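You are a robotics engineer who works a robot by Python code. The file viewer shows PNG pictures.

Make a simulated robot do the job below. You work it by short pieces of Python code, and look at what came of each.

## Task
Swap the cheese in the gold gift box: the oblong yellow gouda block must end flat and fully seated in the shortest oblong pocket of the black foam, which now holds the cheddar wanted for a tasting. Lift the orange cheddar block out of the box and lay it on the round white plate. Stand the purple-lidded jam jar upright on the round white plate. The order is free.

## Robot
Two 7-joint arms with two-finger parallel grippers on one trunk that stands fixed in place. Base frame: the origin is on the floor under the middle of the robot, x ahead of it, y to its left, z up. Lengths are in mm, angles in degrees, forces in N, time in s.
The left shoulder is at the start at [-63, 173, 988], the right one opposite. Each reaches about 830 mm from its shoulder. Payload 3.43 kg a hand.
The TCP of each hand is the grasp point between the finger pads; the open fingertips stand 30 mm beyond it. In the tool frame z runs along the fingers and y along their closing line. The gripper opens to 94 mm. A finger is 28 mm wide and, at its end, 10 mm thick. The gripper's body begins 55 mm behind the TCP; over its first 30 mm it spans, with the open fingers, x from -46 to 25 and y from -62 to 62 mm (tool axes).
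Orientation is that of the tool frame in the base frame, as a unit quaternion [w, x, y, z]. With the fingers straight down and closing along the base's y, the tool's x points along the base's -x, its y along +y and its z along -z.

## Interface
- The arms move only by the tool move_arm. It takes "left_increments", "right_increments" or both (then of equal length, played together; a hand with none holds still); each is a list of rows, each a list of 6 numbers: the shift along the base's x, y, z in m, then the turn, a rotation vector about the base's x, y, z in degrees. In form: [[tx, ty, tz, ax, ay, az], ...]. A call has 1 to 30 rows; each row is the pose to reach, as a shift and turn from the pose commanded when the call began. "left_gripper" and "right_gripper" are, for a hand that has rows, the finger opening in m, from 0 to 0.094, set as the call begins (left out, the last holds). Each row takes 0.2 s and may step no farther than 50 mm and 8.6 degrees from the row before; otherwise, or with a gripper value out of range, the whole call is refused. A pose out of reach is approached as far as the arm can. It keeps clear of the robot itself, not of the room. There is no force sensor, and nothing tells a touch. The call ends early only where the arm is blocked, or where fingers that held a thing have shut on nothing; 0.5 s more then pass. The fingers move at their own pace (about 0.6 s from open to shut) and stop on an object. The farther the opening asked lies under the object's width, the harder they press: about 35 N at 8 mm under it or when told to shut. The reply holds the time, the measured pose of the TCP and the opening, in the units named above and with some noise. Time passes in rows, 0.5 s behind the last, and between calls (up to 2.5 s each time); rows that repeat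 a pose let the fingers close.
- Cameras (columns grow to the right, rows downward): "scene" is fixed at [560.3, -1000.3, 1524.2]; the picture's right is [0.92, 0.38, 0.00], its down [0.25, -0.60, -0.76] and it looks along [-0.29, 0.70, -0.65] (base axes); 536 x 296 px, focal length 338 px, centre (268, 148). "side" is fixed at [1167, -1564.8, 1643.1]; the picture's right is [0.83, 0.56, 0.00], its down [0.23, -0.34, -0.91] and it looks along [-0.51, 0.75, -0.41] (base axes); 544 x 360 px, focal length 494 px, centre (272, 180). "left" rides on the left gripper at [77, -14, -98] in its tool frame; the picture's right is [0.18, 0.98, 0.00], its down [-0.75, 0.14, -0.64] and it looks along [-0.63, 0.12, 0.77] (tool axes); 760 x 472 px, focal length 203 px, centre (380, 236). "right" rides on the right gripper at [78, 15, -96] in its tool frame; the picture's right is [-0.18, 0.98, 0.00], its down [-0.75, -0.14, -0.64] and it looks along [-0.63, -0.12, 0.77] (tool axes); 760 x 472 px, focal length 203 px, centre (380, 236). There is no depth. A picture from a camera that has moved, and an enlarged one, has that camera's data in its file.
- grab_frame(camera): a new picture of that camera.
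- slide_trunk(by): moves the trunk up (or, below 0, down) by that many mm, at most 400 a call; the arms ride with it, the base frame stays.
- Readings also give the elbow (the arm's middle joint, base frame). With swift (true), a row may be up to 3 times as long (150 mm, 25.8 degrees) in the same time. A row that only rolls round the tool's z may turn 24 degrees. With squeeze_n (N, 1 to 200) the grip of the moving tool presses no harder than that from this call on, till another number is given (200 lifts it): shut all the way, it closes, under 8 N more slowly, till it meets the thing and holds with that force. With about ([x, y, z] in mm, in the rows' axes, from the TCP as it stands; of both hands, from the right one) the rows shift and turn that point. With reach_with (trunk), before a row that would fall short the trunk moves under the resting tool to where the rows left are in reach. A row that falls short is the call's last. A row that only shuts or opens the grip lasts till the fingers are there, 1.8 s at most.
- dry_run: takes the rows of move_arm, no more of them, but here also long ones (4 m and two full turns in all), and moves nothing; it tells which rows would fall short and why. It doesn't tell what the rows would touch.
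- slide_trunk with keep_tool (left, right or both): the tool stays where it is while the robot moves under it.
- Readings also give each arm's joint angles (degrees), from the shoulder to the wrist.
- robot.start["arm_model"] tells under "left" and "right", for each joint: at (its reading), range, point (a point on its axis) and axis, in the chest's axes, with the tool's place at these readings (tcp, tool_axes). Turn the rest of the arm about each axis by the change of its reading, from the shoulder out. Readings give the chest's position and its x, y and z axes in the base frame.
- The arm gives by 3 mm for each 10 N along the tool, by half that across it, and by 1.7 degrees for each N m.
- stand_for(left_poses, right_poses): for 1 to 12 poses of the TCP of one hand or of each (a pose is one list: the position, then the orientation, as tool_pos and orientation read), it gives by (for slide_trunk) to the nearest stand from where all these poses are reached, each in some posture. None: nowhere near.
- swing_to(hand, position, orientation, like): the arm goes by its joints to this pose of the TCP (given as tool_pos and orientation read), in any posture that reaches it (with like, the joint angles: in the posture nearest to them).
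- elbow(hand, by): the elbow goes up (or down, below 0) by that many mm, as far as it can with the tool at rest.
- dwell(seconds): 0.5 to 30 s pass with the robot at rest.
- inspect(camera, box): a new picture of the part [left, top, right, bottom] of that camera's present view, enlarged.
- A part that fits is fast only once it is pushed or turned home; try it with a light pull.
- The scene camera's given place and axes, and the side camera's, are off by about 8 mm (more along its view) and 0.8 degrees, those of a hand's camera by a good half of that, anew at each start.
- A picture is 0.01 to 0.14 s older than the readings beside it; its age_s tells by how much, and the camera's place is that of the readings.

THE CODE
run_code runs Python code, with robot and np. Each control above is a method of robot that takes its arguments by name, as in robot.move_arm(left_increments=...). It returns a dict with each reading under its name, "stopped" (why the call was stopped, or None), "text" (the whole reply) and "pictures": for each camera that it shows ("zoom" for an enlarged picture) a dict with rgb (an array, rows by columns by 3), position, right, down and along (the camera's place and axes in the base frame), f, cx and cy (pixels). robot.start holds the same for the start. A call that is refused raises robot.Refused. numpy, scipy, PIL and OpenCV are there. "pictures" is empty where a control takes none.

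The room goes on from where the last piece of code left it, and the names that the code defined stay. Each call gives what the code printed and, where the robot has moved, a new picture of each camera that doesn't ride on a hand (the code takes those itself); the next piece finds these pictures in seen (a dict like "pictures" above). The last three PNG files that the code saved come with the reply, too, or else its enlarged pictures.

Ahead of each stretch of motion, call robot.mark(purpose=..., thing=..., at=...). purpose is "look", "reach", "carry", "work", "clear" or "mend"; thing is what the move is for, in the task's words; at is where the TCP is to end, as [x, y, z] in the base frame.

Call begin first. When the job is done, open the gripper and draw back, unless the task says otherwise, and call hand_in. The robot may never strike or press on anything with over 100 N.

Request:
begin()

```text
The code runs in /workdir/runs/start0.
t: 0.0
left_tool_pos: [295.3, -31.4, 1090.5]
left_orientation: [0.001, 0.0, 1.0, 0.0]
left_finger_gap: 94.1
left_joint angles: [-45.8, 19.5, 0.0, 81.8, -20.3, 87.1, 46.7]
left_elbow: [84.4, 176.3, 1278.0]
right_tool_pos: [54.3, -526.4, 1153.2]
right_orientation: [0.0, 0.001, 1.0, 0.0]
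right_finger_gap: 94.0
right_joint angles: [57.0, -14.6, -10.7, 78.6, -1.8, 93.9, -69.9]
right_elbow: [-47.8, -246.3, 1304.0]
trunk travel left (down, up): [-266.0, 70.0]
chest position: [-92.7, -0.0, 992.4]
chest axes: [[0.9881, 0.0004, -0.1539], [-0.0004, 1.0, 0.0], [0.1539, 0.0001, 0.9881]]
at 0 s; pictures: scene, side
```

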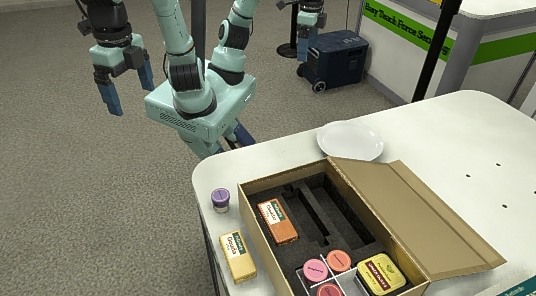

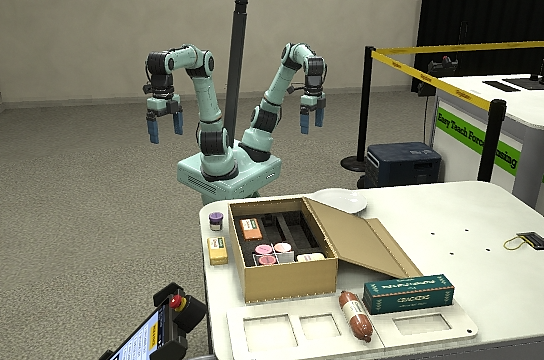

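```python
from PIL import Image
import json
print({k:(v if k not in ('pictures',) else list(v.keys())) for k,v in robot.start.items()})
def save(p,name,scale=1):
    im=Image.fromarray(np.asarray(p['rgb']).astype(np.uint8))
    if scale!=1: im=im.resize((int(im.width*scale),int(im.height*scale)),Image.LANCZOS)
    im.save(name)
r=robot.inspect(camera='scene',box=[190,110,410,296]); z1=r['pictures']['zoom']; print({k:v for k,v in z1.items() if k!='rgb'}, z1['rgb'].shape); save(z1,'z1.png')
r=robot.inspect(camera='side',box=[190,175,390,310]); z2=r['pictures']['zoom']; print({k:v for k,v in z2.items() if k!='rgb'}, z2['rgb'].shape); save(z2,'z2.png')
r=robot.grab_frame(camera='left'); print(r['text']); L0=r['pictures']['left']; print({k:v for k,v in L0.items() if k!='rgb'}); save(L0,'l0.png',1.5)
```

```text
{'stopped': None, 'text': 't: 0.0\nleft_tool_pos: [295.3, -31.4, 1090.5]\nleft_orientation: [0.001, 0.0, 1.0, 0.0]\nleft_finger_gap: 94.1\nleft_joint angles: [-45.8, 19.5, 0.0, 81.8, -20.3, 87.1, 46.7]\nleft_elbow: [84.4, 176.3, 1278.0]\nright_tool_pos: [54.3, -526.4, 1153.2]\nright_orientation: [0.0, 0.001, 1.0, 0.0]\nright_finger_gap: 94.0\nright_joint angles: [57.0, -14.6, -10.7, 78.6, -1.8, 93.9, -69.9]\nright_elbow: [-47.8, -246.3, 1304.0]\ntrunk travel left (down, up): [-266.0, 70.0]\nchest position: [-92.7, -0.0, 992.4]\nchest axes: [[0.9881, 0.0004, -0.1539], [-0.0004, 1.0, 0.0], [0.1539, 0.0001, 0.9881]]', 't': 0.0, 'left_tool_pos': [295.3, -31.4, 1090.5], 'left_orientation': [0.001, 0.0, 1.0, 0.0], 'left_finger_gap': 94.1, 'left_joint angles': [-45.8, 19.5, 0.0, 81.8, -20.3, 87.1, 46.7], 'left_elbow': [84.4, 176.3, 1278.0], 'right_tool_pos': [54.3, -526.4, 1153.2], 'right_orientation': [0.0, 0.001, 1.0, 0.0], 'right_finger_gap': 94.0, 'right_joint angles': [57.0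, -14.6, -10.7, 78.6, -1.8, 93.9, -69.9], 'right_elbow': [-47.8, -246.3, 1304.0], 'trunk travel left (down, up)': [-266.0, 70.0], 'chest position': [-92.7, -0.0, 992.4], 'chest axes': [[0.9881, 0.0004, -0.1539], [-0.0004, 1.0, 0.0], [0.1539, 0.0001, 0.9881]], 'pictures': ['scene', 'right', 'left', 'side'], 'arm_model': {'left': {'at': [-45.75, 19.5, -0.05, 81.81, -20.3, 87.15, 46.7], 'range': [[-129.0, 129.0], [-84.0, 118.0], [-147.0, 147.0], [2.0, 147.0], [-164.0, 164.0], [-115.0, 115.0], [-172.0, 172.0]], 'point': [[30.0, 119.2, -148.5], [30.0, 173.4, 0.0], [52.5, 183.0, 93.6], [128.4, 178.7, 309.0], [198.5, 116.8, 348.8], [337.1, -30.3, 360.2], [347.9, -30.3, 291.1]], 'axis': [[0.0, 0.3429, 0.9394], [0.7164, 0.6554, -0.2393], [-0.2329, -0.0986, -0.9675], [0.7158, 0.6561, -0.2392], [-0.6848, 0.7265, -0.0565], [0.7188, 0.6862, 0.1119], [-0.154, 0.0002, 0.9881]], 'slides': [False, False, False, False, False, False, False], 'tcp': [368.7, -30.3, 157.7], 'tool_axes': [[-0.9881, -0.0004, -0.154], [-0.0004, 1.0, -0.0003], [0.154, -0.0002, -0.9881]]}, 'right': {'at': [57.05, -14.6, -10.68, 78.64, -1.81, 93.9, -69.94], 'range': [[-129.0, 129.0], [-84.0, 118.0], [-147.0, 147.0], [2.0, 147.0], [-164.0, 164.0], [-115.0, 115.0], [-172.0, 172.0]], 'point': [[30.0, -119.2, -148.5], [30.0, -173.4, 0.0], [16.7, -186.3, 94.9], [-1.4, -249.3, 313.8], [22.5, -336.7, 359.8], [88.8, -526.4, 384.0], [99.6, -526.3, 314.9]], 'axis': [[0.0, 0.3429, -0.9394], [0.8391, 0.511, 0.1865], [-0.1372, -0.1331, 0.9816], [0.9221, 0.3448, 0.1756], [0.3277, -0.9372, 0.1194], [0.9282, 0.343, 0.1446], [0.1538, 0.0004, -0.9881]], 'slides': [False, False, False, False, False, False, False], 'tcp': [120.4, -526.3, 181.5], 'tool_axes': [[-0.9881, 0.0001, -0.1538], [0.0, 1.0, 0.0004], [0.1538, 0.0004, -0.9881]]}}}
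{'position': array([  560.3, -1000.3,  1524.2]), 'right': array([0.9234, 0.3839, 0.    ]), 'down': array([ 0.2484, -0.5976, -0.7623]), 'along': array([-0.2926,  0.7039, -0.6472]), 'f': 537.4, 'cx': 217.1, 'cy': 60.5, 'age_s': 0.05} (296, 536, 3)
{'position': array([ 1167. , -1564.8,  1643.1]), 'right': array([0.8251, 0.565 , 0.    ]), 'down': array([ 0.2339, -0.3415, -0.9103]), 'along': array([-0.5144,  0.7511, -0.4139]), 'f': 1318.8, 'cx': 224.0, 'cy': 13.3, 'age_s': 0.065} (360, 544, 3)
taken
{'position': array([ 219. ,  -44.9, 1189.2]), 'right': array([-1.854e-01,  9.827e-01, -6.000e-04]), 'down': array([0.7524, 0.1424, 0.6431]), 'along': array([ 0.632 ,  0.1188, -0.7657]), 'f': 203.2, 'cx': 380.0, 'cy': 236.0, 'age_s': 0.042}
at 0 s; pictures: z1.png, z2.png, l0.png
```

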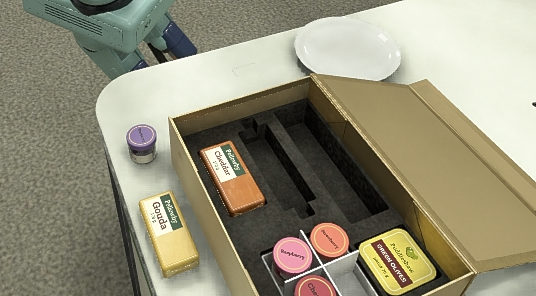

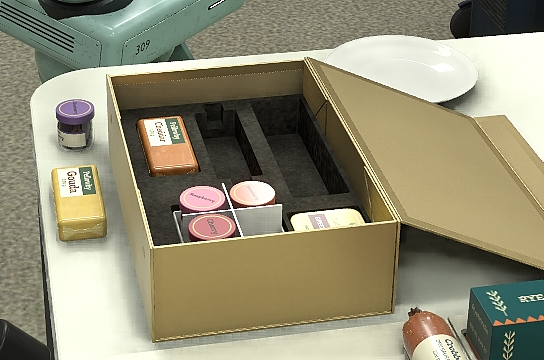

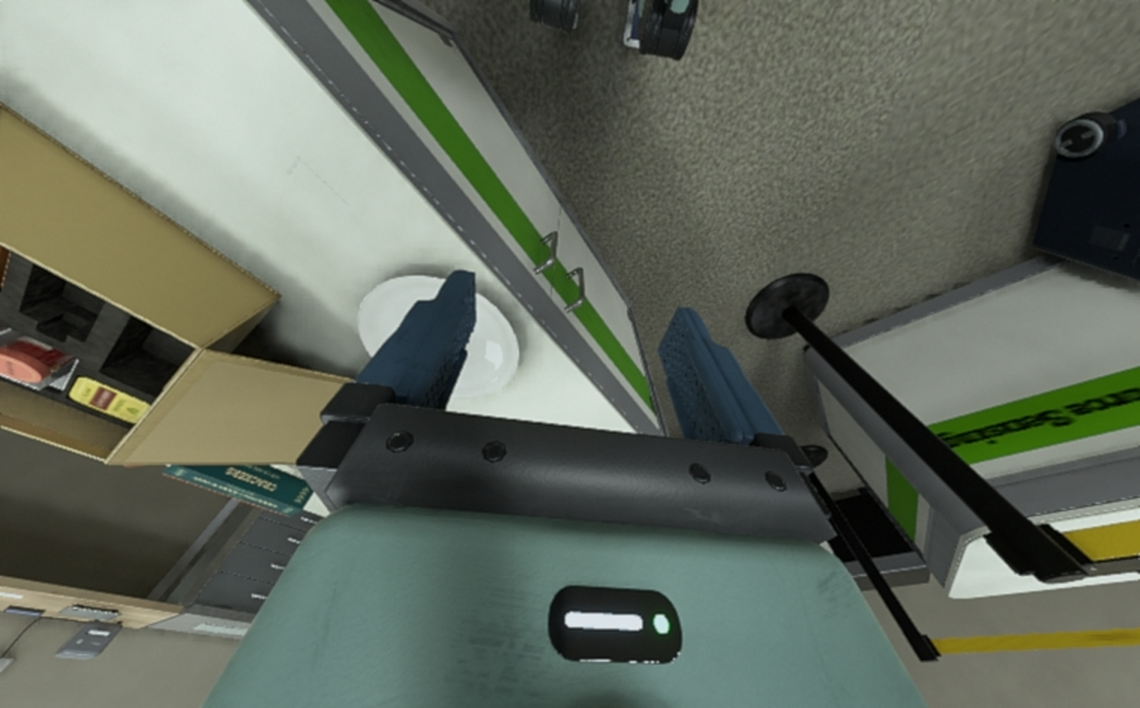

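```python
r=robot.grab_frame(camera='right'); R0=r['pictures']['right']; print({k:v for k,v in R0.items() if k!='rgb'}); save(R0,'r0.png',1.5)
def zoom(cam,box,name=None,scale=2):
    r=robot.inspect(camera=cam,box=box); z=r['pictures']['zoom']
    if name: save(z,name,scale)
    print(name,{k:(v) for k,v in z.items() if k in('f','cx','cy')}, z['rgb'].shape)
    return z
za=zoom('scene',[195,175,315,296],'za.png')
zb=zoom('side',[195,195,305,275],'zb.png')
```

```text
{'position': array([ -24.3, -511.6, 1251.2]), 'right': array([0.1853, 0.9827, 0.0017]), 'down': array([ 0.7532, -0.1431,  0.6421]), 'along': array([ 0.6312, -0.1176, -0.7667]), 'f': 203.2, 'cx': 380.0, 'cy': 236.0, 'age_s': 0.04}
za.png {'f': 826.0, 'cx': 299.8, 'cy': -66.0} (296, 536, 3)
zb.png {'f': 2225.5, 'cx': 371.0, 'cy': -67.5} (360, 544, 3)
at 0 s; pictures: r0.png, za.png, zb.png
```

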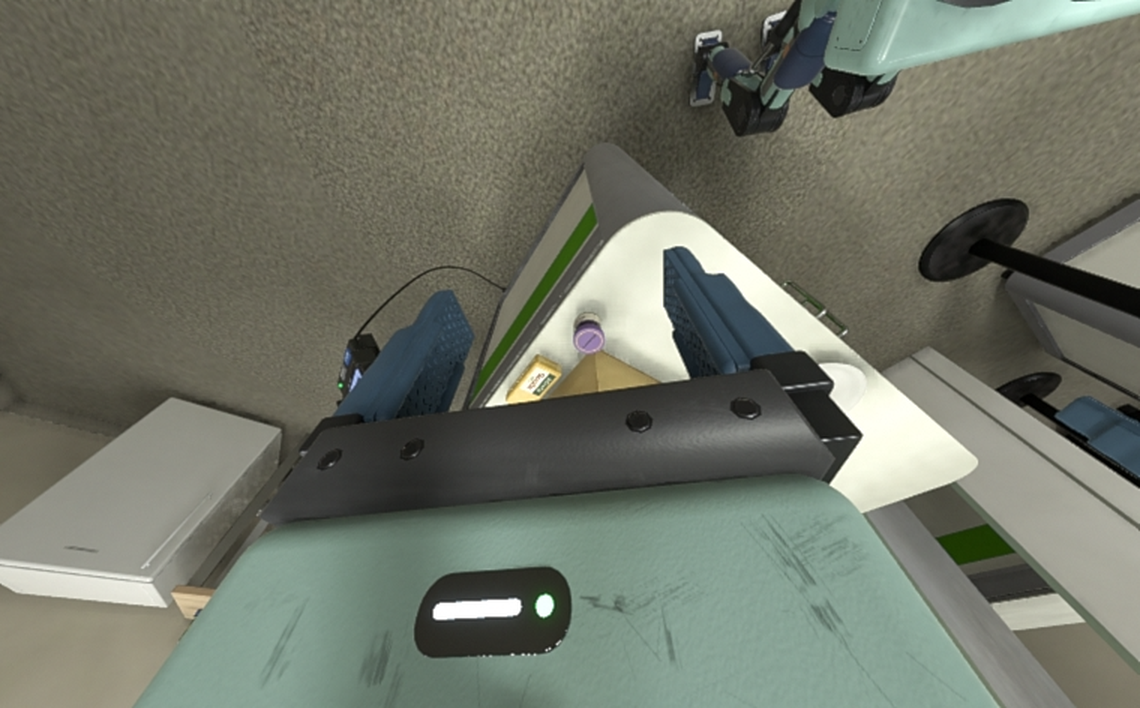

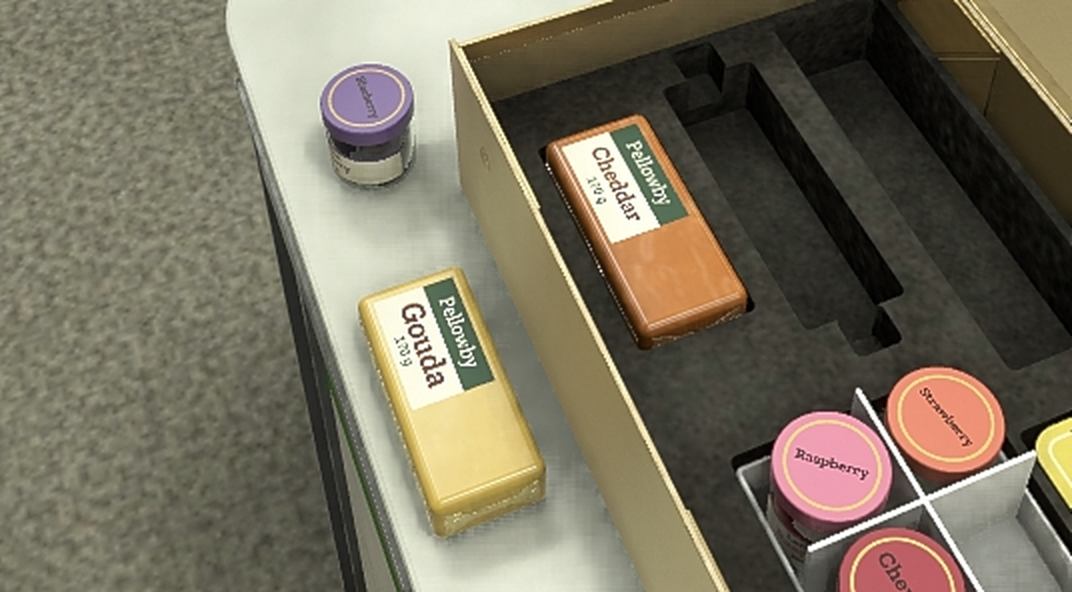

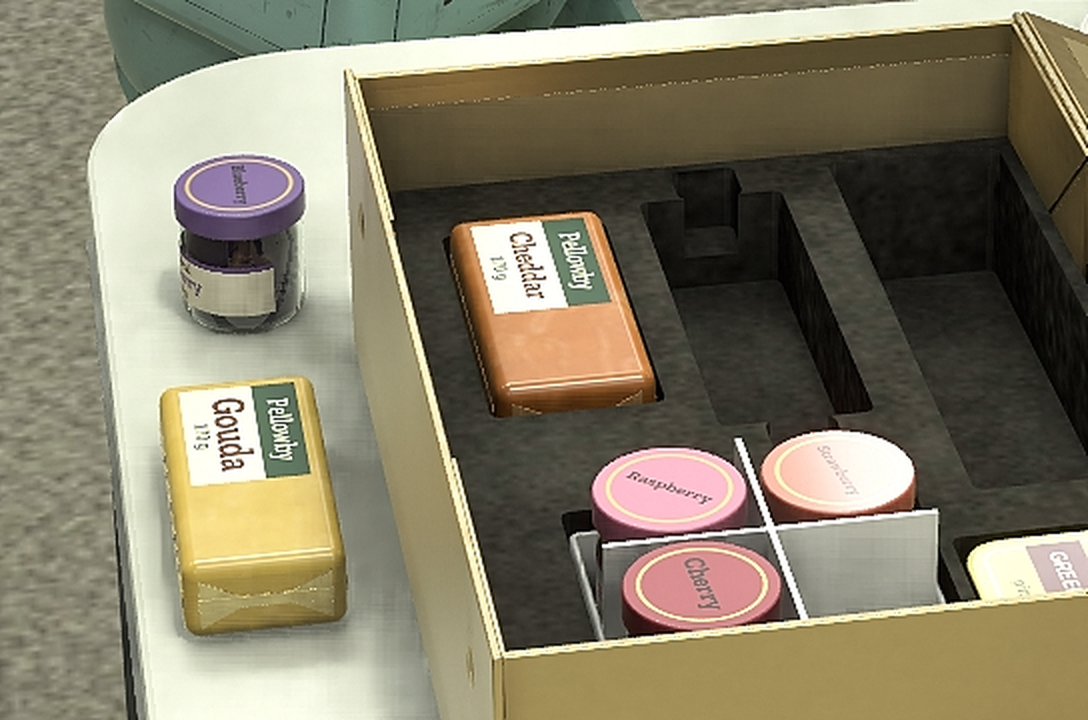

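```python
zr=zoom('right',[320,160,480,280],'zr.png',1.5)
zl=zoom('left',[0,130,220,330],'zl.png',1.5)
zl2=zoom('left',[200,160,400,290],'zl2.png',1.5)
```

```text
zr.png {'f': 799.4, 'cx': 301.3, 'cy': 298.9} (472, 760, 3)
zl.png {'f': 479.7, 'cx': 896.8, 'cy': 250.2} (472, 760, 3)
zl2.png {'f': 737.9, 'cx': 670.5, 'cy': 275.9} (472, 760, 3)
at 0 s; pictures: zr.png, zl.png, zl2.png
```

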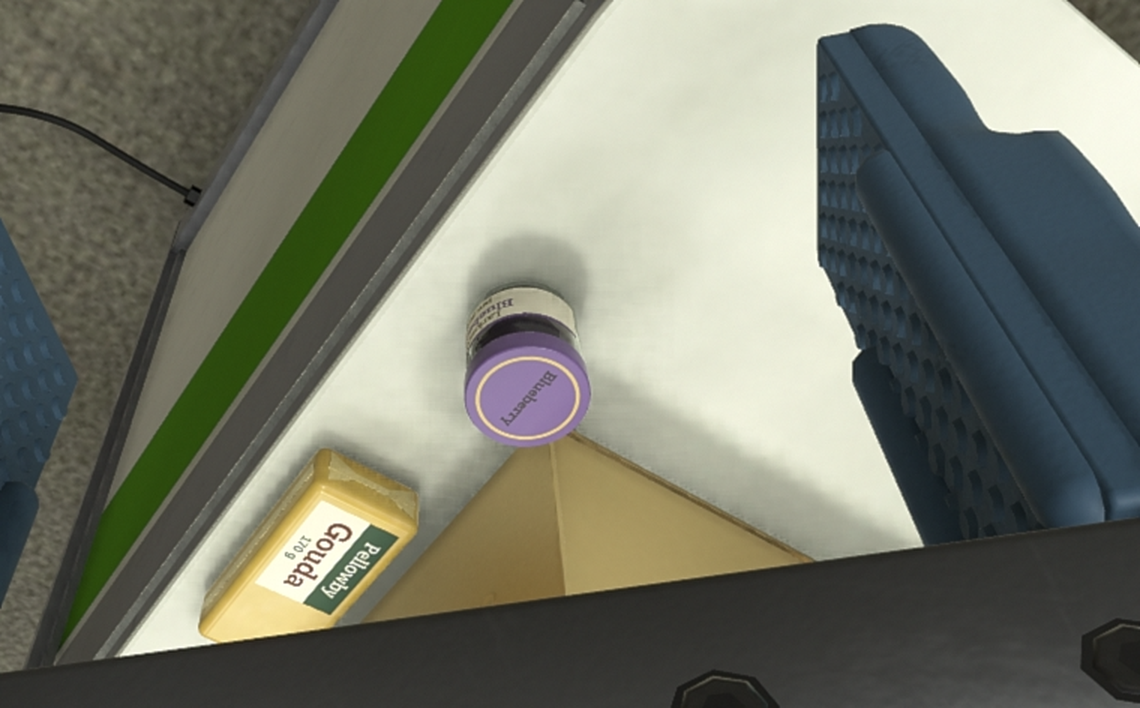

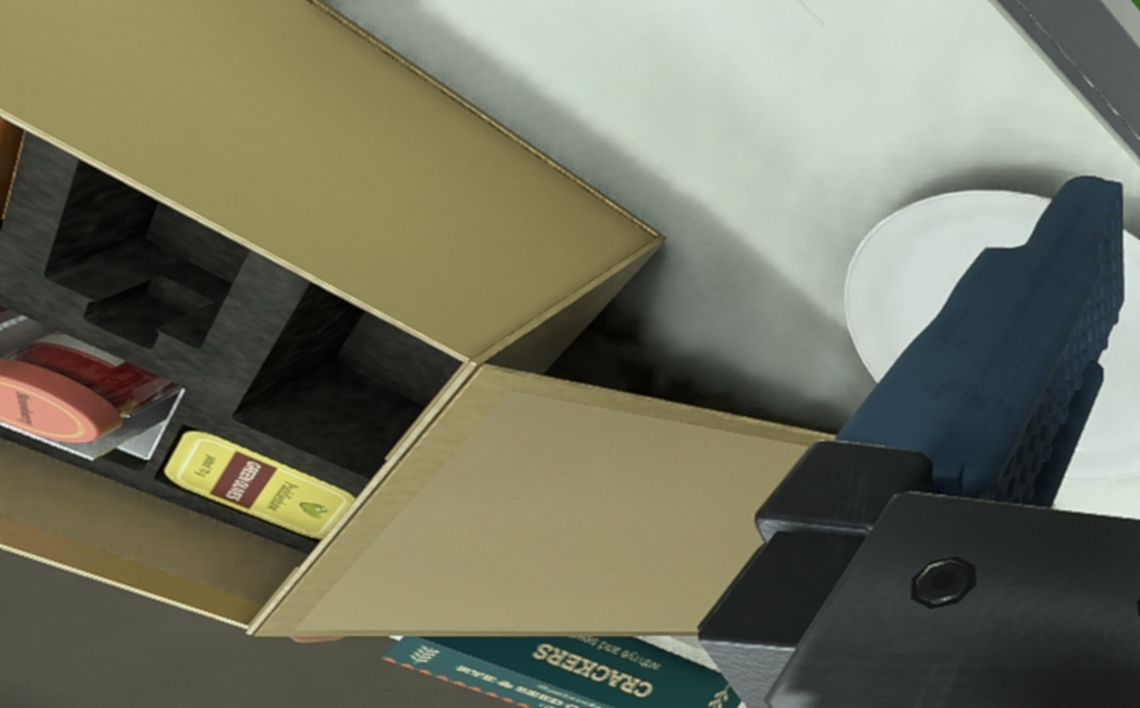

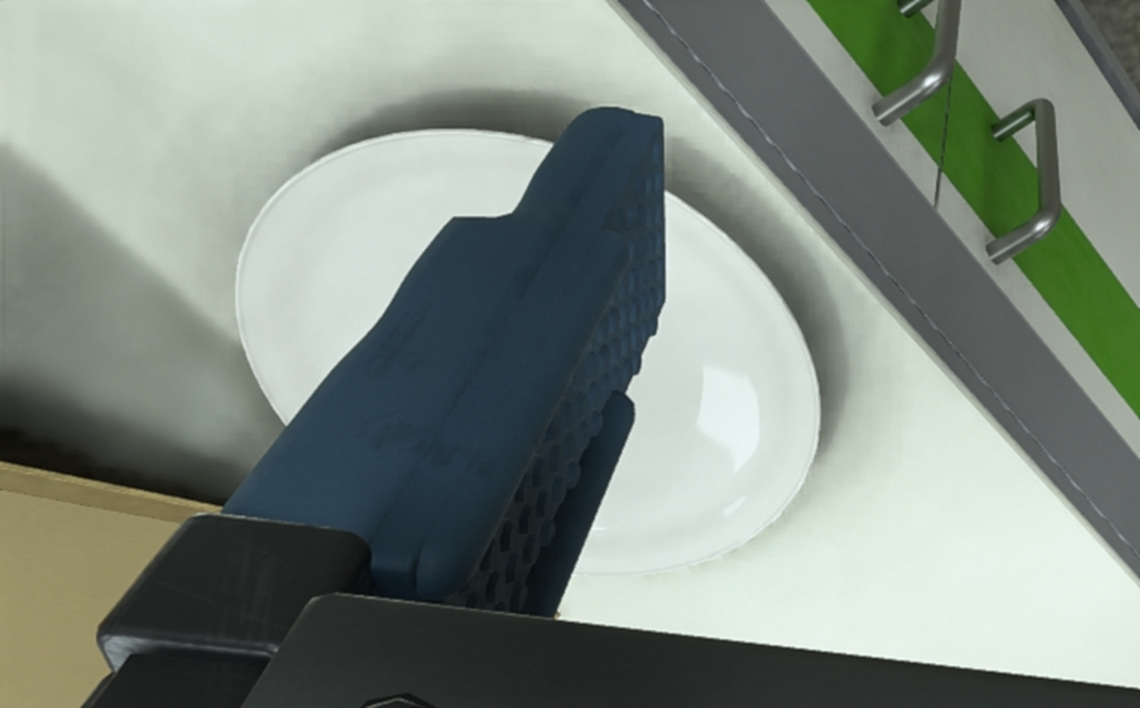

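```python
zc=zoom('scene',[290,105,410,190],'zc.png')
zd=zoom('side',[280,175,390,240],'zd.png')
ze=zoom('scene',[280,210,450,296],'ze.png')
```

```text
zc.png {'f': 1175.9, 'cx': -17.6, 'cy': 149.7} (296, 536, 3)
zd.png {'f': 2445.8, 'cx': -39.6, 'cy': 44.0} (360, 544, 3)
ze.png {'f': 1064.6, 'cx': -37.8, 'cy': -170.6} (296, 536, 3)
at 0 s; pictures: zc.png, zd.png, ze.png
```

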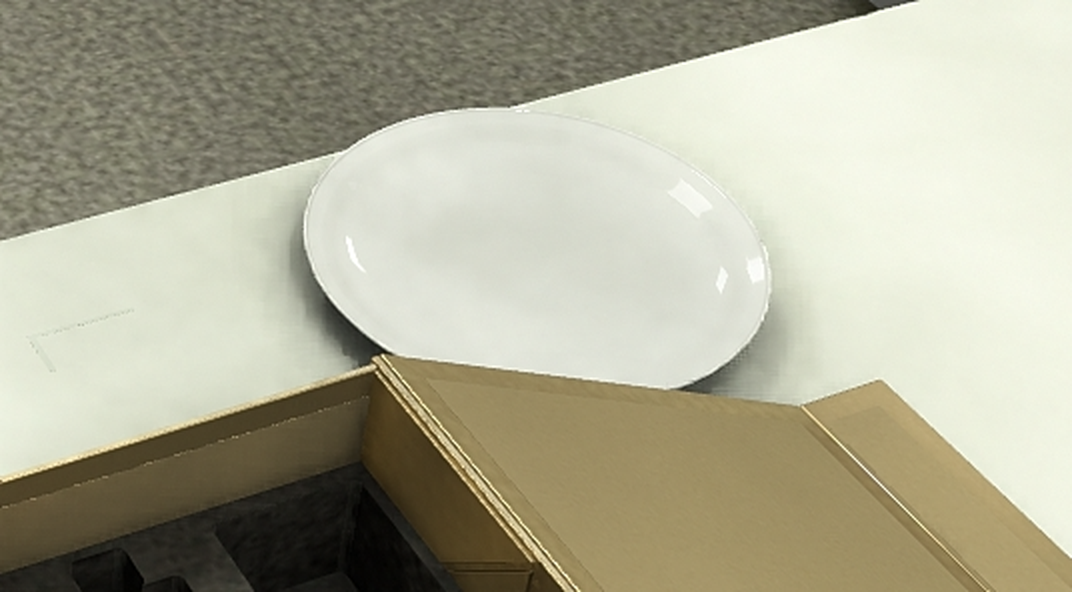

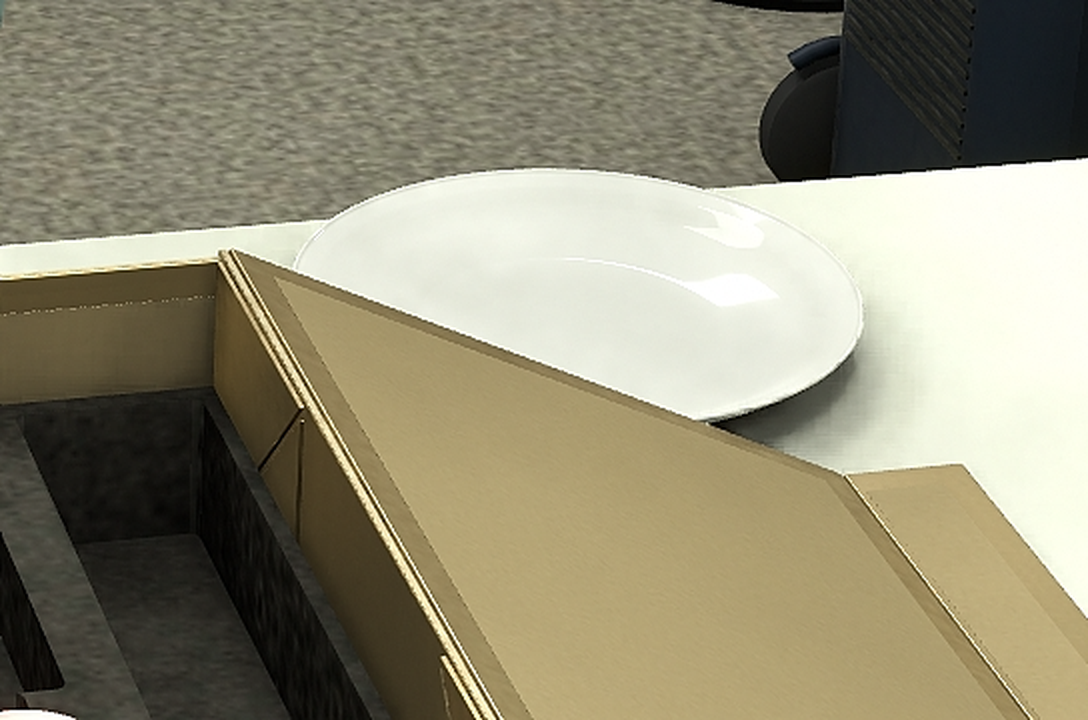

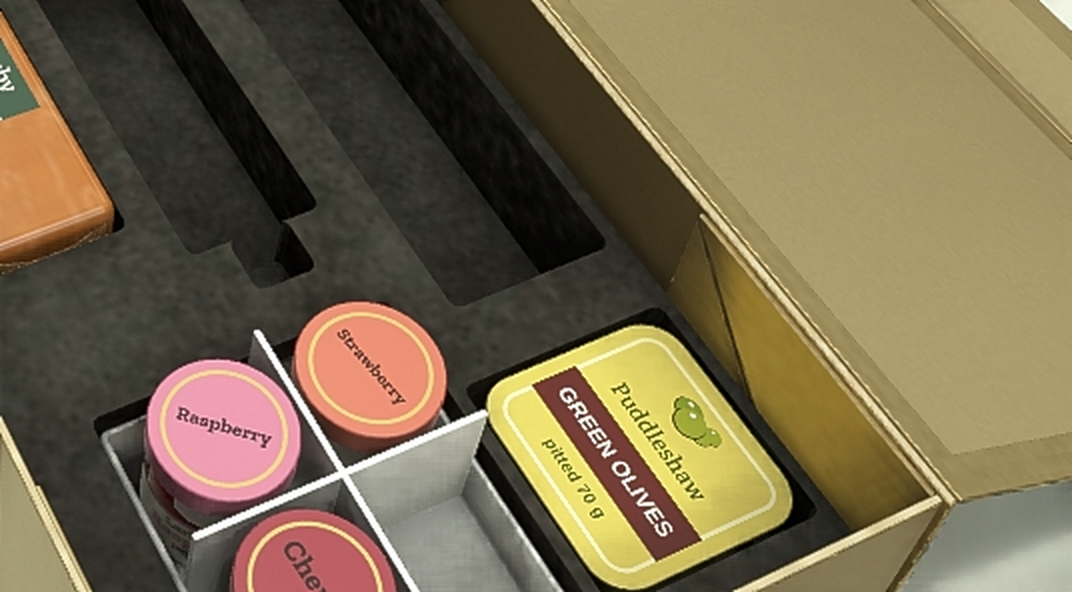

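```python
from scipy.optimize import least_squares
from scipy.spatial.transform import Rotation as Rot
import cv2
PIC={'za':(za,2,'scene'),'zb':(zb,2,'side'),'zc':(zc,2,'scene'),'zd':(zd,2,'side'),'ze':(ze,2,'scene'),'zr':(zr,1.5,'right'),'zl':(zl,1.5,'left'),'zl2':(zl2,1.5,'left'),'z2':(z2,1,'side'),'z1':(z1,1,'scene')}
CAMS=['scene','side','left','right']
DEL={c:np.zeros(6) for c in CAMS}
def campose(p,d):
    R=np.array([p['right'],p['down'],p['along']]).T
    U,_,Vt=np.linalg.svd(R); R=U@Vt
    return np.array(p['position'])+R@d[:3], R@Rot.from_rotvec(np.radians(d[3:])).as_matrix()
def proj(name,X,D=None):
    p,s,c=PIC[name]; o,R=campose(p,(D or DEL)[c])
    q=(np.asarray(X,float)-o)@R
    return np.stack([(p['f']*q[...,0]/q[...,2]+p['cx'])*s,(p['f']*q[...,1]/q[...,2]+p['cy'])*s],-1)
def ray(name,u,v,D=None):
    p,s,c=PIC[name]; o,R=campose(p,(D or DEL)[c])
    d=R@np.array([(u/s-p['cx'])/p['f'],(v/s-p['cy'])/p['f'],1]); return o,d/np.linalg.norm(d)
def onz(name,u,v,z,D=None):
    o,d=ray(name,u,v,D); return o+d*(z-o[2])/d[2]
def tri(obs,D=None):
    A=np.zeros((3,3));b=np.zeros(3)
    for n,(u,v) in obs.items():
        o,d=ray(n,u,v,D); M=np.eye(3)-np.outer(d,d); A+=M;b+=M@o
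    return np.linalg.solve(A,b)
OBS={
'jar':{'za':(367,97),'zb':(239,181),'zr':(527,398)},
'boxA':{'za':(454,41),'zb':(347,70)},
'boxB':{'zc':(375,365),'zd':(219,261),'zl':(470,361)},
'boxC':{'ze':(944,499),'zl':(250,631),'z2':(399,220)},
'g1':{'za':(453,275),'zb':(294,382),'zr':(402,540)},
'g2':{'za':(494,380),'zb':(312,474),'zr':(330,615)},
'g3':{'za':(411,410),'zb':(190,486),'zr':(255,581)},
'g4':{'za':(373,303),'zb':(178,392),'zr':(326,500)},
'g5':{'za':(423,285),'zb':(251,385),'zr':(371,524)},
'g6':{'za':(463,391),'zb':(267,478),'zr':(303,603)},
'c1':{'za':(637,124),'zb':(584,217)},
'c2':{'za':(688,216),'zb':(611,302)},
'c3':{'za':(612,243),'zb':(494,313)},
'c4':{'za':(560,147),'zb':(470,226)},
'c5':{'za':(609,133),'zb':(542,220)},
'c6':{'za':(660,226),'zb':(568,306)},
'straw':{'za':(946,419),'zb':(838,472),'ze':(371,367),'zl':(27,410)},
'rasp':{'za':(831,464),'zb':(669,489),'ze':(223,429)},
'pl':{'ze':(457,306),'zl':(235,413),'zb':(972,487)},
'pmr':{'ze':(317,207),'zb':(873,409),'za':(903,293),'zl':(203,347)},
'pml':{'ze':(192,254),'za':(805,329),'zl':(45,275)},
}
SIG={'scene':[5,5,8,.5,.5,.5],'side':[5,5,8,.5,.5,.5],'left':[3,3,3,.3,.3,.3],'right':[3,3,3,.3,.3,.3]}
def bundle(OBS,verbose=True):
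    global DEL
    names=list(OBS)
    x0=np.concatenate([DEL[c] for c in CAMS]+[tri(OBS[n]) for n in names])
    def f(x):
        D={c:x[6*i:6*i+6] for i,c in enumerate(CAMS)}
        res=[D[c]/np.array(SIG[c]) for c in CAMS]
        for i,n in enumerate(names):
            X=x[24+3*i:27+3*i]
            for pn,uv in OBS[n].items(): res.append((proj(pn,X,D)-uv)/1.5)
        return np.concatenate(res)
    s=least_squares(f,x0,loss='soft_l1',f_scale=2)
    DEL={c:s.x[6*i:6*i+6] for i,c in enumerate(CAMS)}
    P={n:s.x[24+3*i:27+3*i] for i,n in enumerate(names)}
    if verbose:
        for c in CAMS: print(c,DEL[c].round(2))
        for n in names: print(n,P[n].round(1),{pn:(proj(pn,P[n])-uv).round(1).tolist() for pn,uv in OBS[n].items()})
    return P
np.set_printoptions(suppress=True,precision=2)
P=bundle(OBS)
```

```text
scene [ 4.13 -1.75  3.25 -0.19  0.11 -0.3 ]
side [-0.58  0.6  -7.38  0.31  0.04 -0.54]
left [-1.82 -3.1  -0.88  0.1  -0.29  0.07]
right [ 2.16  0.93 -0.17  0.08  0.08  0.16]
jar [ 245.9 -530.5  902.7] {'za': [-1.1, -1.1], 'zb': [-0.9, 1.8], 'zr': [1.3, 1.3]}
boxA [ 297.1 -529.8  961.9] {'za': [-1.4, 0.8], 'zb': [1.1, -0.4]}
boxB [ 460.7 -364.2  961.2] {'zc': [0.6, 1.9], 'zd': [0.0, -2.2], 'zl': [0.2, -0.9]}
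boxC [ 712.1 -609.6  962.7] {'ze': [0.7, -0.3], 'zl': [0.0, -0.6], 'z2': [-2.2, 0.2]}
g1 [ 326.1 -596.5  881.9] {'za': [0.2, 0.8], 'zb': [1.2, -1.2], 'zr': [-1.4, -1.2]}
g2 [ 367.3 -638.2  881.8] {'za': [1.0, -0.1], 'zb': [-1.1, 0.1], 'zr': [0.5, 0.1]}
g3 [ 339.9 -665.4  881.3] {'za': [-0.4, 0.2], 'zb': [0.0, 0.0], 'zr': [0.4, 0.2]}
g4 [ 298.4 -623.2  881. ] {'za': [-0.0, -0.8], 'zb': [1.2, 0.0], 'zr': [-1.9, -0.6]}
g5 [ 315.5 -606.8  881.7] {'za': [-0.3, 0.7], 'zb': [-0.2, -0.2], 'zr': [0.7, 0.2]}
g6 [ 357.2 -648.3  881.7] {'za': [1.0, -0.2], 'zb': [-0.8, 0.1], 'zr': [0.1, -0.1]}
c1 [ 383.5 -512.3  924.6] {'za': [0.3, -0.2], 'zb': [-0.3, 0.1]}
c2 [ 424.4 -553.   924.3] {'za': [0.5, -0.3], 'zb': [-0.4, 0.2]}
c3 [ 398.3 -580.8  924.7] {'za': [-0.9, 0.5], 'zb': [0.7, -0.3]}
c4 [ 355.5 -538.8  924. ] {'za': [0.5, -0.3], 'zb': [-0.4, 0.2]}
c5 [ 373.6 -522.7  924.9] {'za': [0.5, -0.4], 'zb': [-0.4, 0.2]}
c6 [ 414.7 -563.3  924.4] {'za': [0.2, -0.1], 'zb': [-0.2, 0.1]}
straw [ 555.2 -617.4  940.2] {'za': [0.4, -0.6], 'zb': [0.0, -1.1], 'ze': [0.4, 1.2], 'zl': [0.1, -1.5]}
rasp [ 519.2 -653.4  939.2] {'za': [0.1, 1.0], 'zb': [0.1, -0.1], 'ze': [-0.2, -0.7]}
pl [ 573.9 -569.8  916.6] {'ze': [-4.2, -0.2], 'zl': [-0.3, 3.4], 'zb': [1.6, 1.1]}
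pmr [ 523.5 -549.2  916.2] {'ze': [0.3, -1.2], 'zb': [-0.6, 1.7], 'za': [1.5, -0.6], 'zl': [-0.6, -0.7]}
pml [ 489.6 -584.4  916.9] {'ze': [-1.8, -0.3], 'za': [0.8, 0.6], 'zl': [0.3, 1.1]}
at 0 s; pictures: none, as the robot has not moved
```

```python
from PIL import ImageDraw
zf=zoom('scene',[245,192,310,250],'zf.png'); PIC['zf']=(zf,2,'scene')
zg=zoom('side',[228,210,276,246],'zg.png'); PIC['zg']=(zg,2,'side')
zh=zoom('side',[195,207,250,270],'zh.png'); PIC['zh']=(zh,2,'side')
```

```text
zf.png {'f': 1723.3, 'cx': 219.5, 'cy': -224.6} (296, 536, 3)
zg.png {'f': 4945.5, 'cx': 472.0, 'cy': -300.0} (360, 544, 3)
zh.png {'f': 2826.0, 'cx': 554.9, 'cy': -154.3} (360, 544, 3)
at 0 s; pictures: zf.png, zg.png, zh.png
```

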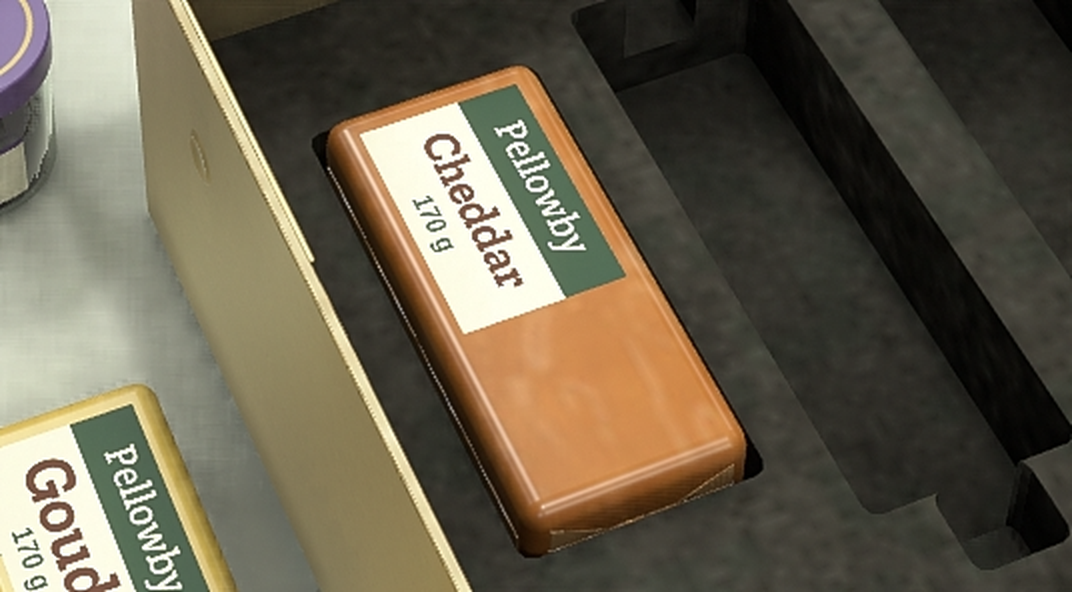

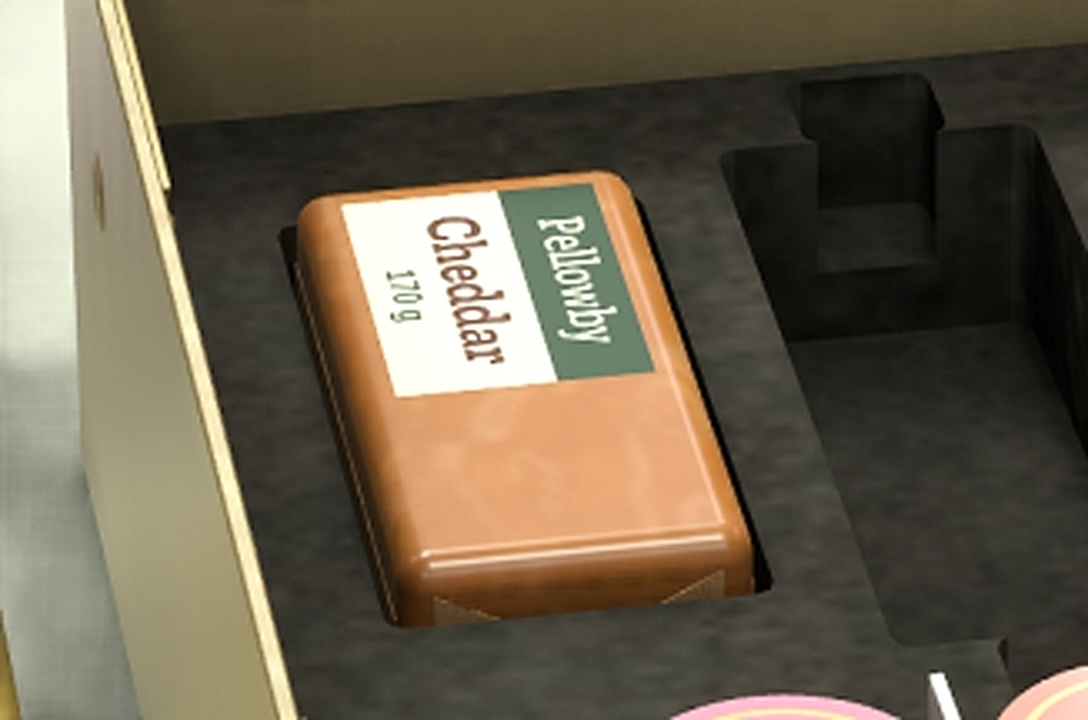

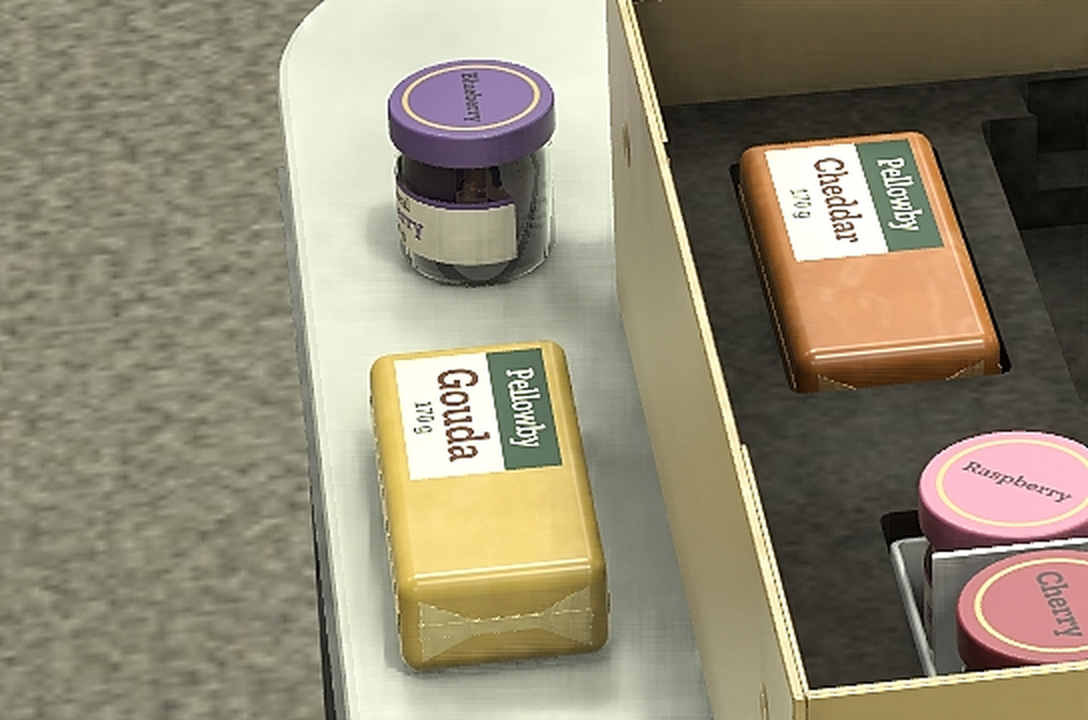

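```python
def add(n,**k): OBS.setdefault(n,{}).update(k)
add('c1',zf=(517,85),zg=(592,183)); add('c2',zf=(625,274),zg=(655,372)); add('c3',zf=(464,334),zg=(396,397)); add('c4',zf=(359,134),zg=(341,204)); add('c5',zf=(459,103),zg=(497,191)); add('c6',zf=(566,297),zg=(557,381))
add('g1',zf=(133,405),zh=(541,348)); add('g5',zf=(70,424),zh=(486,352)); add('g2',zh=(562,465)); add('g3',zh=(409,480)); add('g4',zh=(394,360)); add('g6',zh=(505,470))
add('kNR',zf=(765,469),zg=(774,588)); add('kNL',zf=(523,560),zg=(388,629)); add('kFL',zf=(310,137),zg=(277,229))
add('pmFL',zf=(569,11),zg=(720,151)); add('pml',zf=(869,516),zg=(893,647))
add('ntch',zf=(936,494),zg=(1003,638))
P=bundle(OBS)
ang=np.degrees(np.arctan2(*(P['boxC']-P['boxB'])[[1,0]])); print('box',ang, np.degrees(np.arctan2(*(P['boxB']-P['boxA'])[[1,0]])))
def setframe(a):
    global U,V,O
    U=np.array([np.cos(np.radians(a)),np.sin(np.radians(a)),0]); V=np.array([-U[1],U[0],0]); O=P['boxA']*[1,1,0]
setframe(-44.5)
def bx(X): X=np.asarray(X); return np.array([(X-O)@U,(X-O)@V,X[2]])
def xb(u,v,z): return O+u*U+v*V+[0,0,z]
for n in P: print(n,bx(P[n]).round(1))
# plate rim
rim={'zc':[(304,232),(330,165),(400,120),(480,107),(580,120),(680,159),(745,215),(771,280),(750,343),(700,380),(340,312),(312,270)],
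'zd':[(297,262),(340,213),(430,179),(540,168),(650,178),(760,208),(835,258),(863,315),(840,365),(780,401),(720,419)],
'zl2':[(235,295),(255,220),(330,153),(440,128),(540,139),(700,212),(780,303),(820,410),(790,505),(700,562),(600,574),(265,395)]}
def fr(x): return [np.linalg.norm(onz(n,u,v,x[2])[:2]-x[:2])-x[3] for n in rim for u,v in rim[n]]
s=least_squares(fr,[450,-170,870,100]); print('plate',s.x,np.round(s.fun,1)); PL=s.x
print('table z via box corner', tri({'zl':(664,239)}|{}) if 0 else '')
o,d=ray('zl',664,239); t=((P['boxB'][:2]-o[:2])@d[:2])/(d[:2]@d[:2]); print(o+t*d)
```

```text
scene [ 3.87 -1.42  3.22 -0.14  0.1  -0.3 ]
side [-0.33  0.42 -6.9   0.32  0.02 -0.46]
left [-1.42 -3.44 -1.02  0.07 -0.3   0.09]
right [1.88 1.3  0.   0.07 0.06 0.17]
jar [ 245.8 -530.9  903.5] {'za': [-1.0, -1.0], 'zb': [-1.1, 1.8], 'zr': [1.6, 1.4]}
boxA [ 296.8 -529.9  962.4] {'za': [-1.3, 0.7], 'zb': [1.0, -0.4]}
boxB [ 460.2 -363.9  961.2] {'zc': [0.5, 2.0], 'zd': [0.0, -2.3], 'zl': [0.2, -0.9]}
boxC [ 711.6 -609.6  962.7] {'ze': [0.6, -0.3], 'zl': [0.1, -0.5], 'z2': [-2.2, 0.2]}
g1 [ 326.  -597.3  882.5] {'za': [0.0, 2.0], 'zb': [0.4, -0.2], 'zr': [-2.1, -1.2], 'zf': [0.2, -0.9], 'zh': [0.5, -0.3]}
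g2 [ 367.1 -638.5  882.5] {'za': [1.1, 0.2], 'zb': [-1.3, 0.1], 'zr': [0.6, 0.0], 'zh': [0.1, -0.2]}
g3 [ 339.8 -665.7  882. ] {'za': [-0.3, 0.4], 'zb': [0.0, -0.0], 'zr': [0.6, 0.2], 'zh': [-0.1, -0.0]}
g4 [ 298.2 -623.6  881.9] {'za': [-0.3, -0.7], 'zb': [0.7, -0.3], 'zr': [-1.9, -0.7], 'zh': [0.5, 0.2]}
g5 [ 315.4 -607.3  882.4] {'za': [-0.2, 1.3], 'zb': [-0.4, 0.2], 'zr': [0.6, 0.3], 'zf': [0.2, -0.5], 'zh': [-0.2, -0.1]}
g6 [ 356.9 -648.6  882.5] {'za': [0.9, 0.0], 'zb': [-1.1, 0.0], 'zr': [0.2, -0.1], 'zh': [0.2, -0.1]}
c1 [ 383.  -512.4  924.8] {'za': [0.2, -0.1], 'zb': [-0.5, 0.4], 'zf': [0.5, -0.4], 'zg': [-0.2, 0.1]}
c2 [ 423.7 -552.1  924. ] {'za': [0.8, -1.2], 'zb': [0.7, 0.4], 'zf': [0.1, 0.3], 'zg': [-0.6, -0.0]}
c3 [ 397.9 -580.5  924.6] {'za': [-0.5, 0.4], 'zb': [1.3, 0.5], 'zf': [-0.2, 0.1], 'zg': [-0.2, -0.4]}
c4 [ 355.6 -539.1  924.5] {'za': [1.4, 0.2], 'zb': [0.3, 0.8], 'zf': [0.2, -0.6], 'zg': [-0.8, -0.1]}
c5 [ 372.9 -522.6  924.9] {'za': [0.1, -0.2], 'zb': [-0.9, 0.8], 'zf': [-0.1, 0.2], 'zg': [0.5, -0.4]}
c6 [ 414.3 -563.2  924.6] {'za': [0.3, -0.2], 'zb': [-0.0, 0.3], 'zf': [-0.4, 0.3], 'zg': [0.2, -0.3]}
straw [ 554.7 -617.3  940.2] {'za': [0.3, -0.7], 'zb': [0.1, -0.8], 'ze': [0.3, 1.1], 'zl': [-0.0, -1.2]}
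rasp [ 518.7 -653.5  939.5] {'za': [0.2, 1.0], 'zb': [0.0, -0.0], 'ze': [-0.1, -0.7]}
pl [ 573.3 -569.7  916.6] {'ze': [-4.4, -0.3], 'zl': [-0.3, 3.5], 'zb': [1.7, 1.2]}
pmr [ 523.  -549.   916.2] {'ze': [0.2, -1.3], 'zb': [-0.5, 1.9], 'za': [1.4, -0.7], 'zl': [-0.7, -0.6]}
pml [ 489.  -584.5  916.5] {'ze': [-2.4, 1.1], 'za': [0.4, 1.6], 'zl': [0.4, 0.6], 'zf': [-0.7, 0.0], 'zg': [1.0, -0.9]}
kNR [ 466.2 -581.8  916.6] {'zf': [1.4, -0.9], 'zg': [-1.0, 0.5]}
kNL [ 427.7 -621.3  916. ] {'zf': [-0.3, 0.2], 'zg': [0.2, -0.1]}
kFL [ 342.5 -537.8  915.5] {'zf': [-1.3, 0.7], 'zg': [0.9, -0.4]}
pmFL [ 383.1 -479.3  915.7] {'zf': [0.1, -0.1], 'zg': [-0.1, 0.0]}
ntch [ 500.4 -574.   916.6] {'zf': [0.5, -0.3], 'zg': [-0.3, 0.2]}
box -44.33739468322912 45.43083246851802
jar [-35.6 -36.5 903.5]
boxA [  0.    0.  962.4]
boxB [  0.3 232.9 961.2]
boxC [351.8 233.9 962.7]
g1 [ 68.1 -27.7 882.5]
g2 [126.3 -28.2 882.5]
g3 [125.9 -66.8 882. ]
g4 [ 66.7 -65.9 881.9]
g5 [ 67.6 -42.2 882.4]
g6 [126.1 -42.6 882.5]
c1 [ 49.3  72.9 924.8]
c2 [106.2  73.1 924. ]
c3 [107.6  34.8 924.6]
c4 [ 48.4  34.7 924.5]
c5 [ 49.2  58.5 924.9]
c6 [107.2  58.6 924.6]
straw [245.2 118.4 940.2]
rasp [245.   67.4 939.5]
pl [225.2 165.4 916.6]
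pmr [174.8 144.9 916.2]
pml [175.5  95.7 916.5]
kNR [157.2  81.7 916.6]
kNL [157.5  26.5 916. ]
kFL [ 38.2  26.3 915.5]
pmFL [ 26.2  96.5 915.7]
ntch [176.2 111.2 916.6]
plate [ 489.34 -167.04  878.71  100.27] [ 0.6  0.9  3.   2.7 -0.5 -1.1 -1.8 -1.9 -1.  -0.5  1.3  1.1 -2.  -1.5
 -0.2  0.8  0.7  1.7 -0.1 -0.   0.9  1.7  2.8 -0.3 -0.7 -0.8 -0.7 -0.9
 -0.6 -2.6 -0.8  0.6  0.1 -1.1  0.2]
table z via box corner 
[ 462.61 -362.06  857.53]
at 0 s; pictures: none, as the robot has not moved
```

```python
zi=zoom('scene',[70,20,170,125],'zi.png',2); PIC['zi']=(zi,2,'scene')
zj=zoom('side',[130,75,205,150],'zj.png',2); PIC['zj']=(zj,2,'side')
zk=zoom('side',[280,65,345,135],'zk.png',2); PIC['zk']=(zk,2,'side')
```

```text
zi.png {'f': 951.9, 'cx': 685.2, 'cy': 360.8} (296, 536, 3)
zj.png {'f': 2373.8, 'cx': 773.6, 'cy': 504.0} (360, 544, 3)
zk.png {'f': 2543.4, 'cx': 63.7, 'cy': 591.4} (360, 544, 3)
at 0 s; pictures: zi.png, zj.png, zk.png
```

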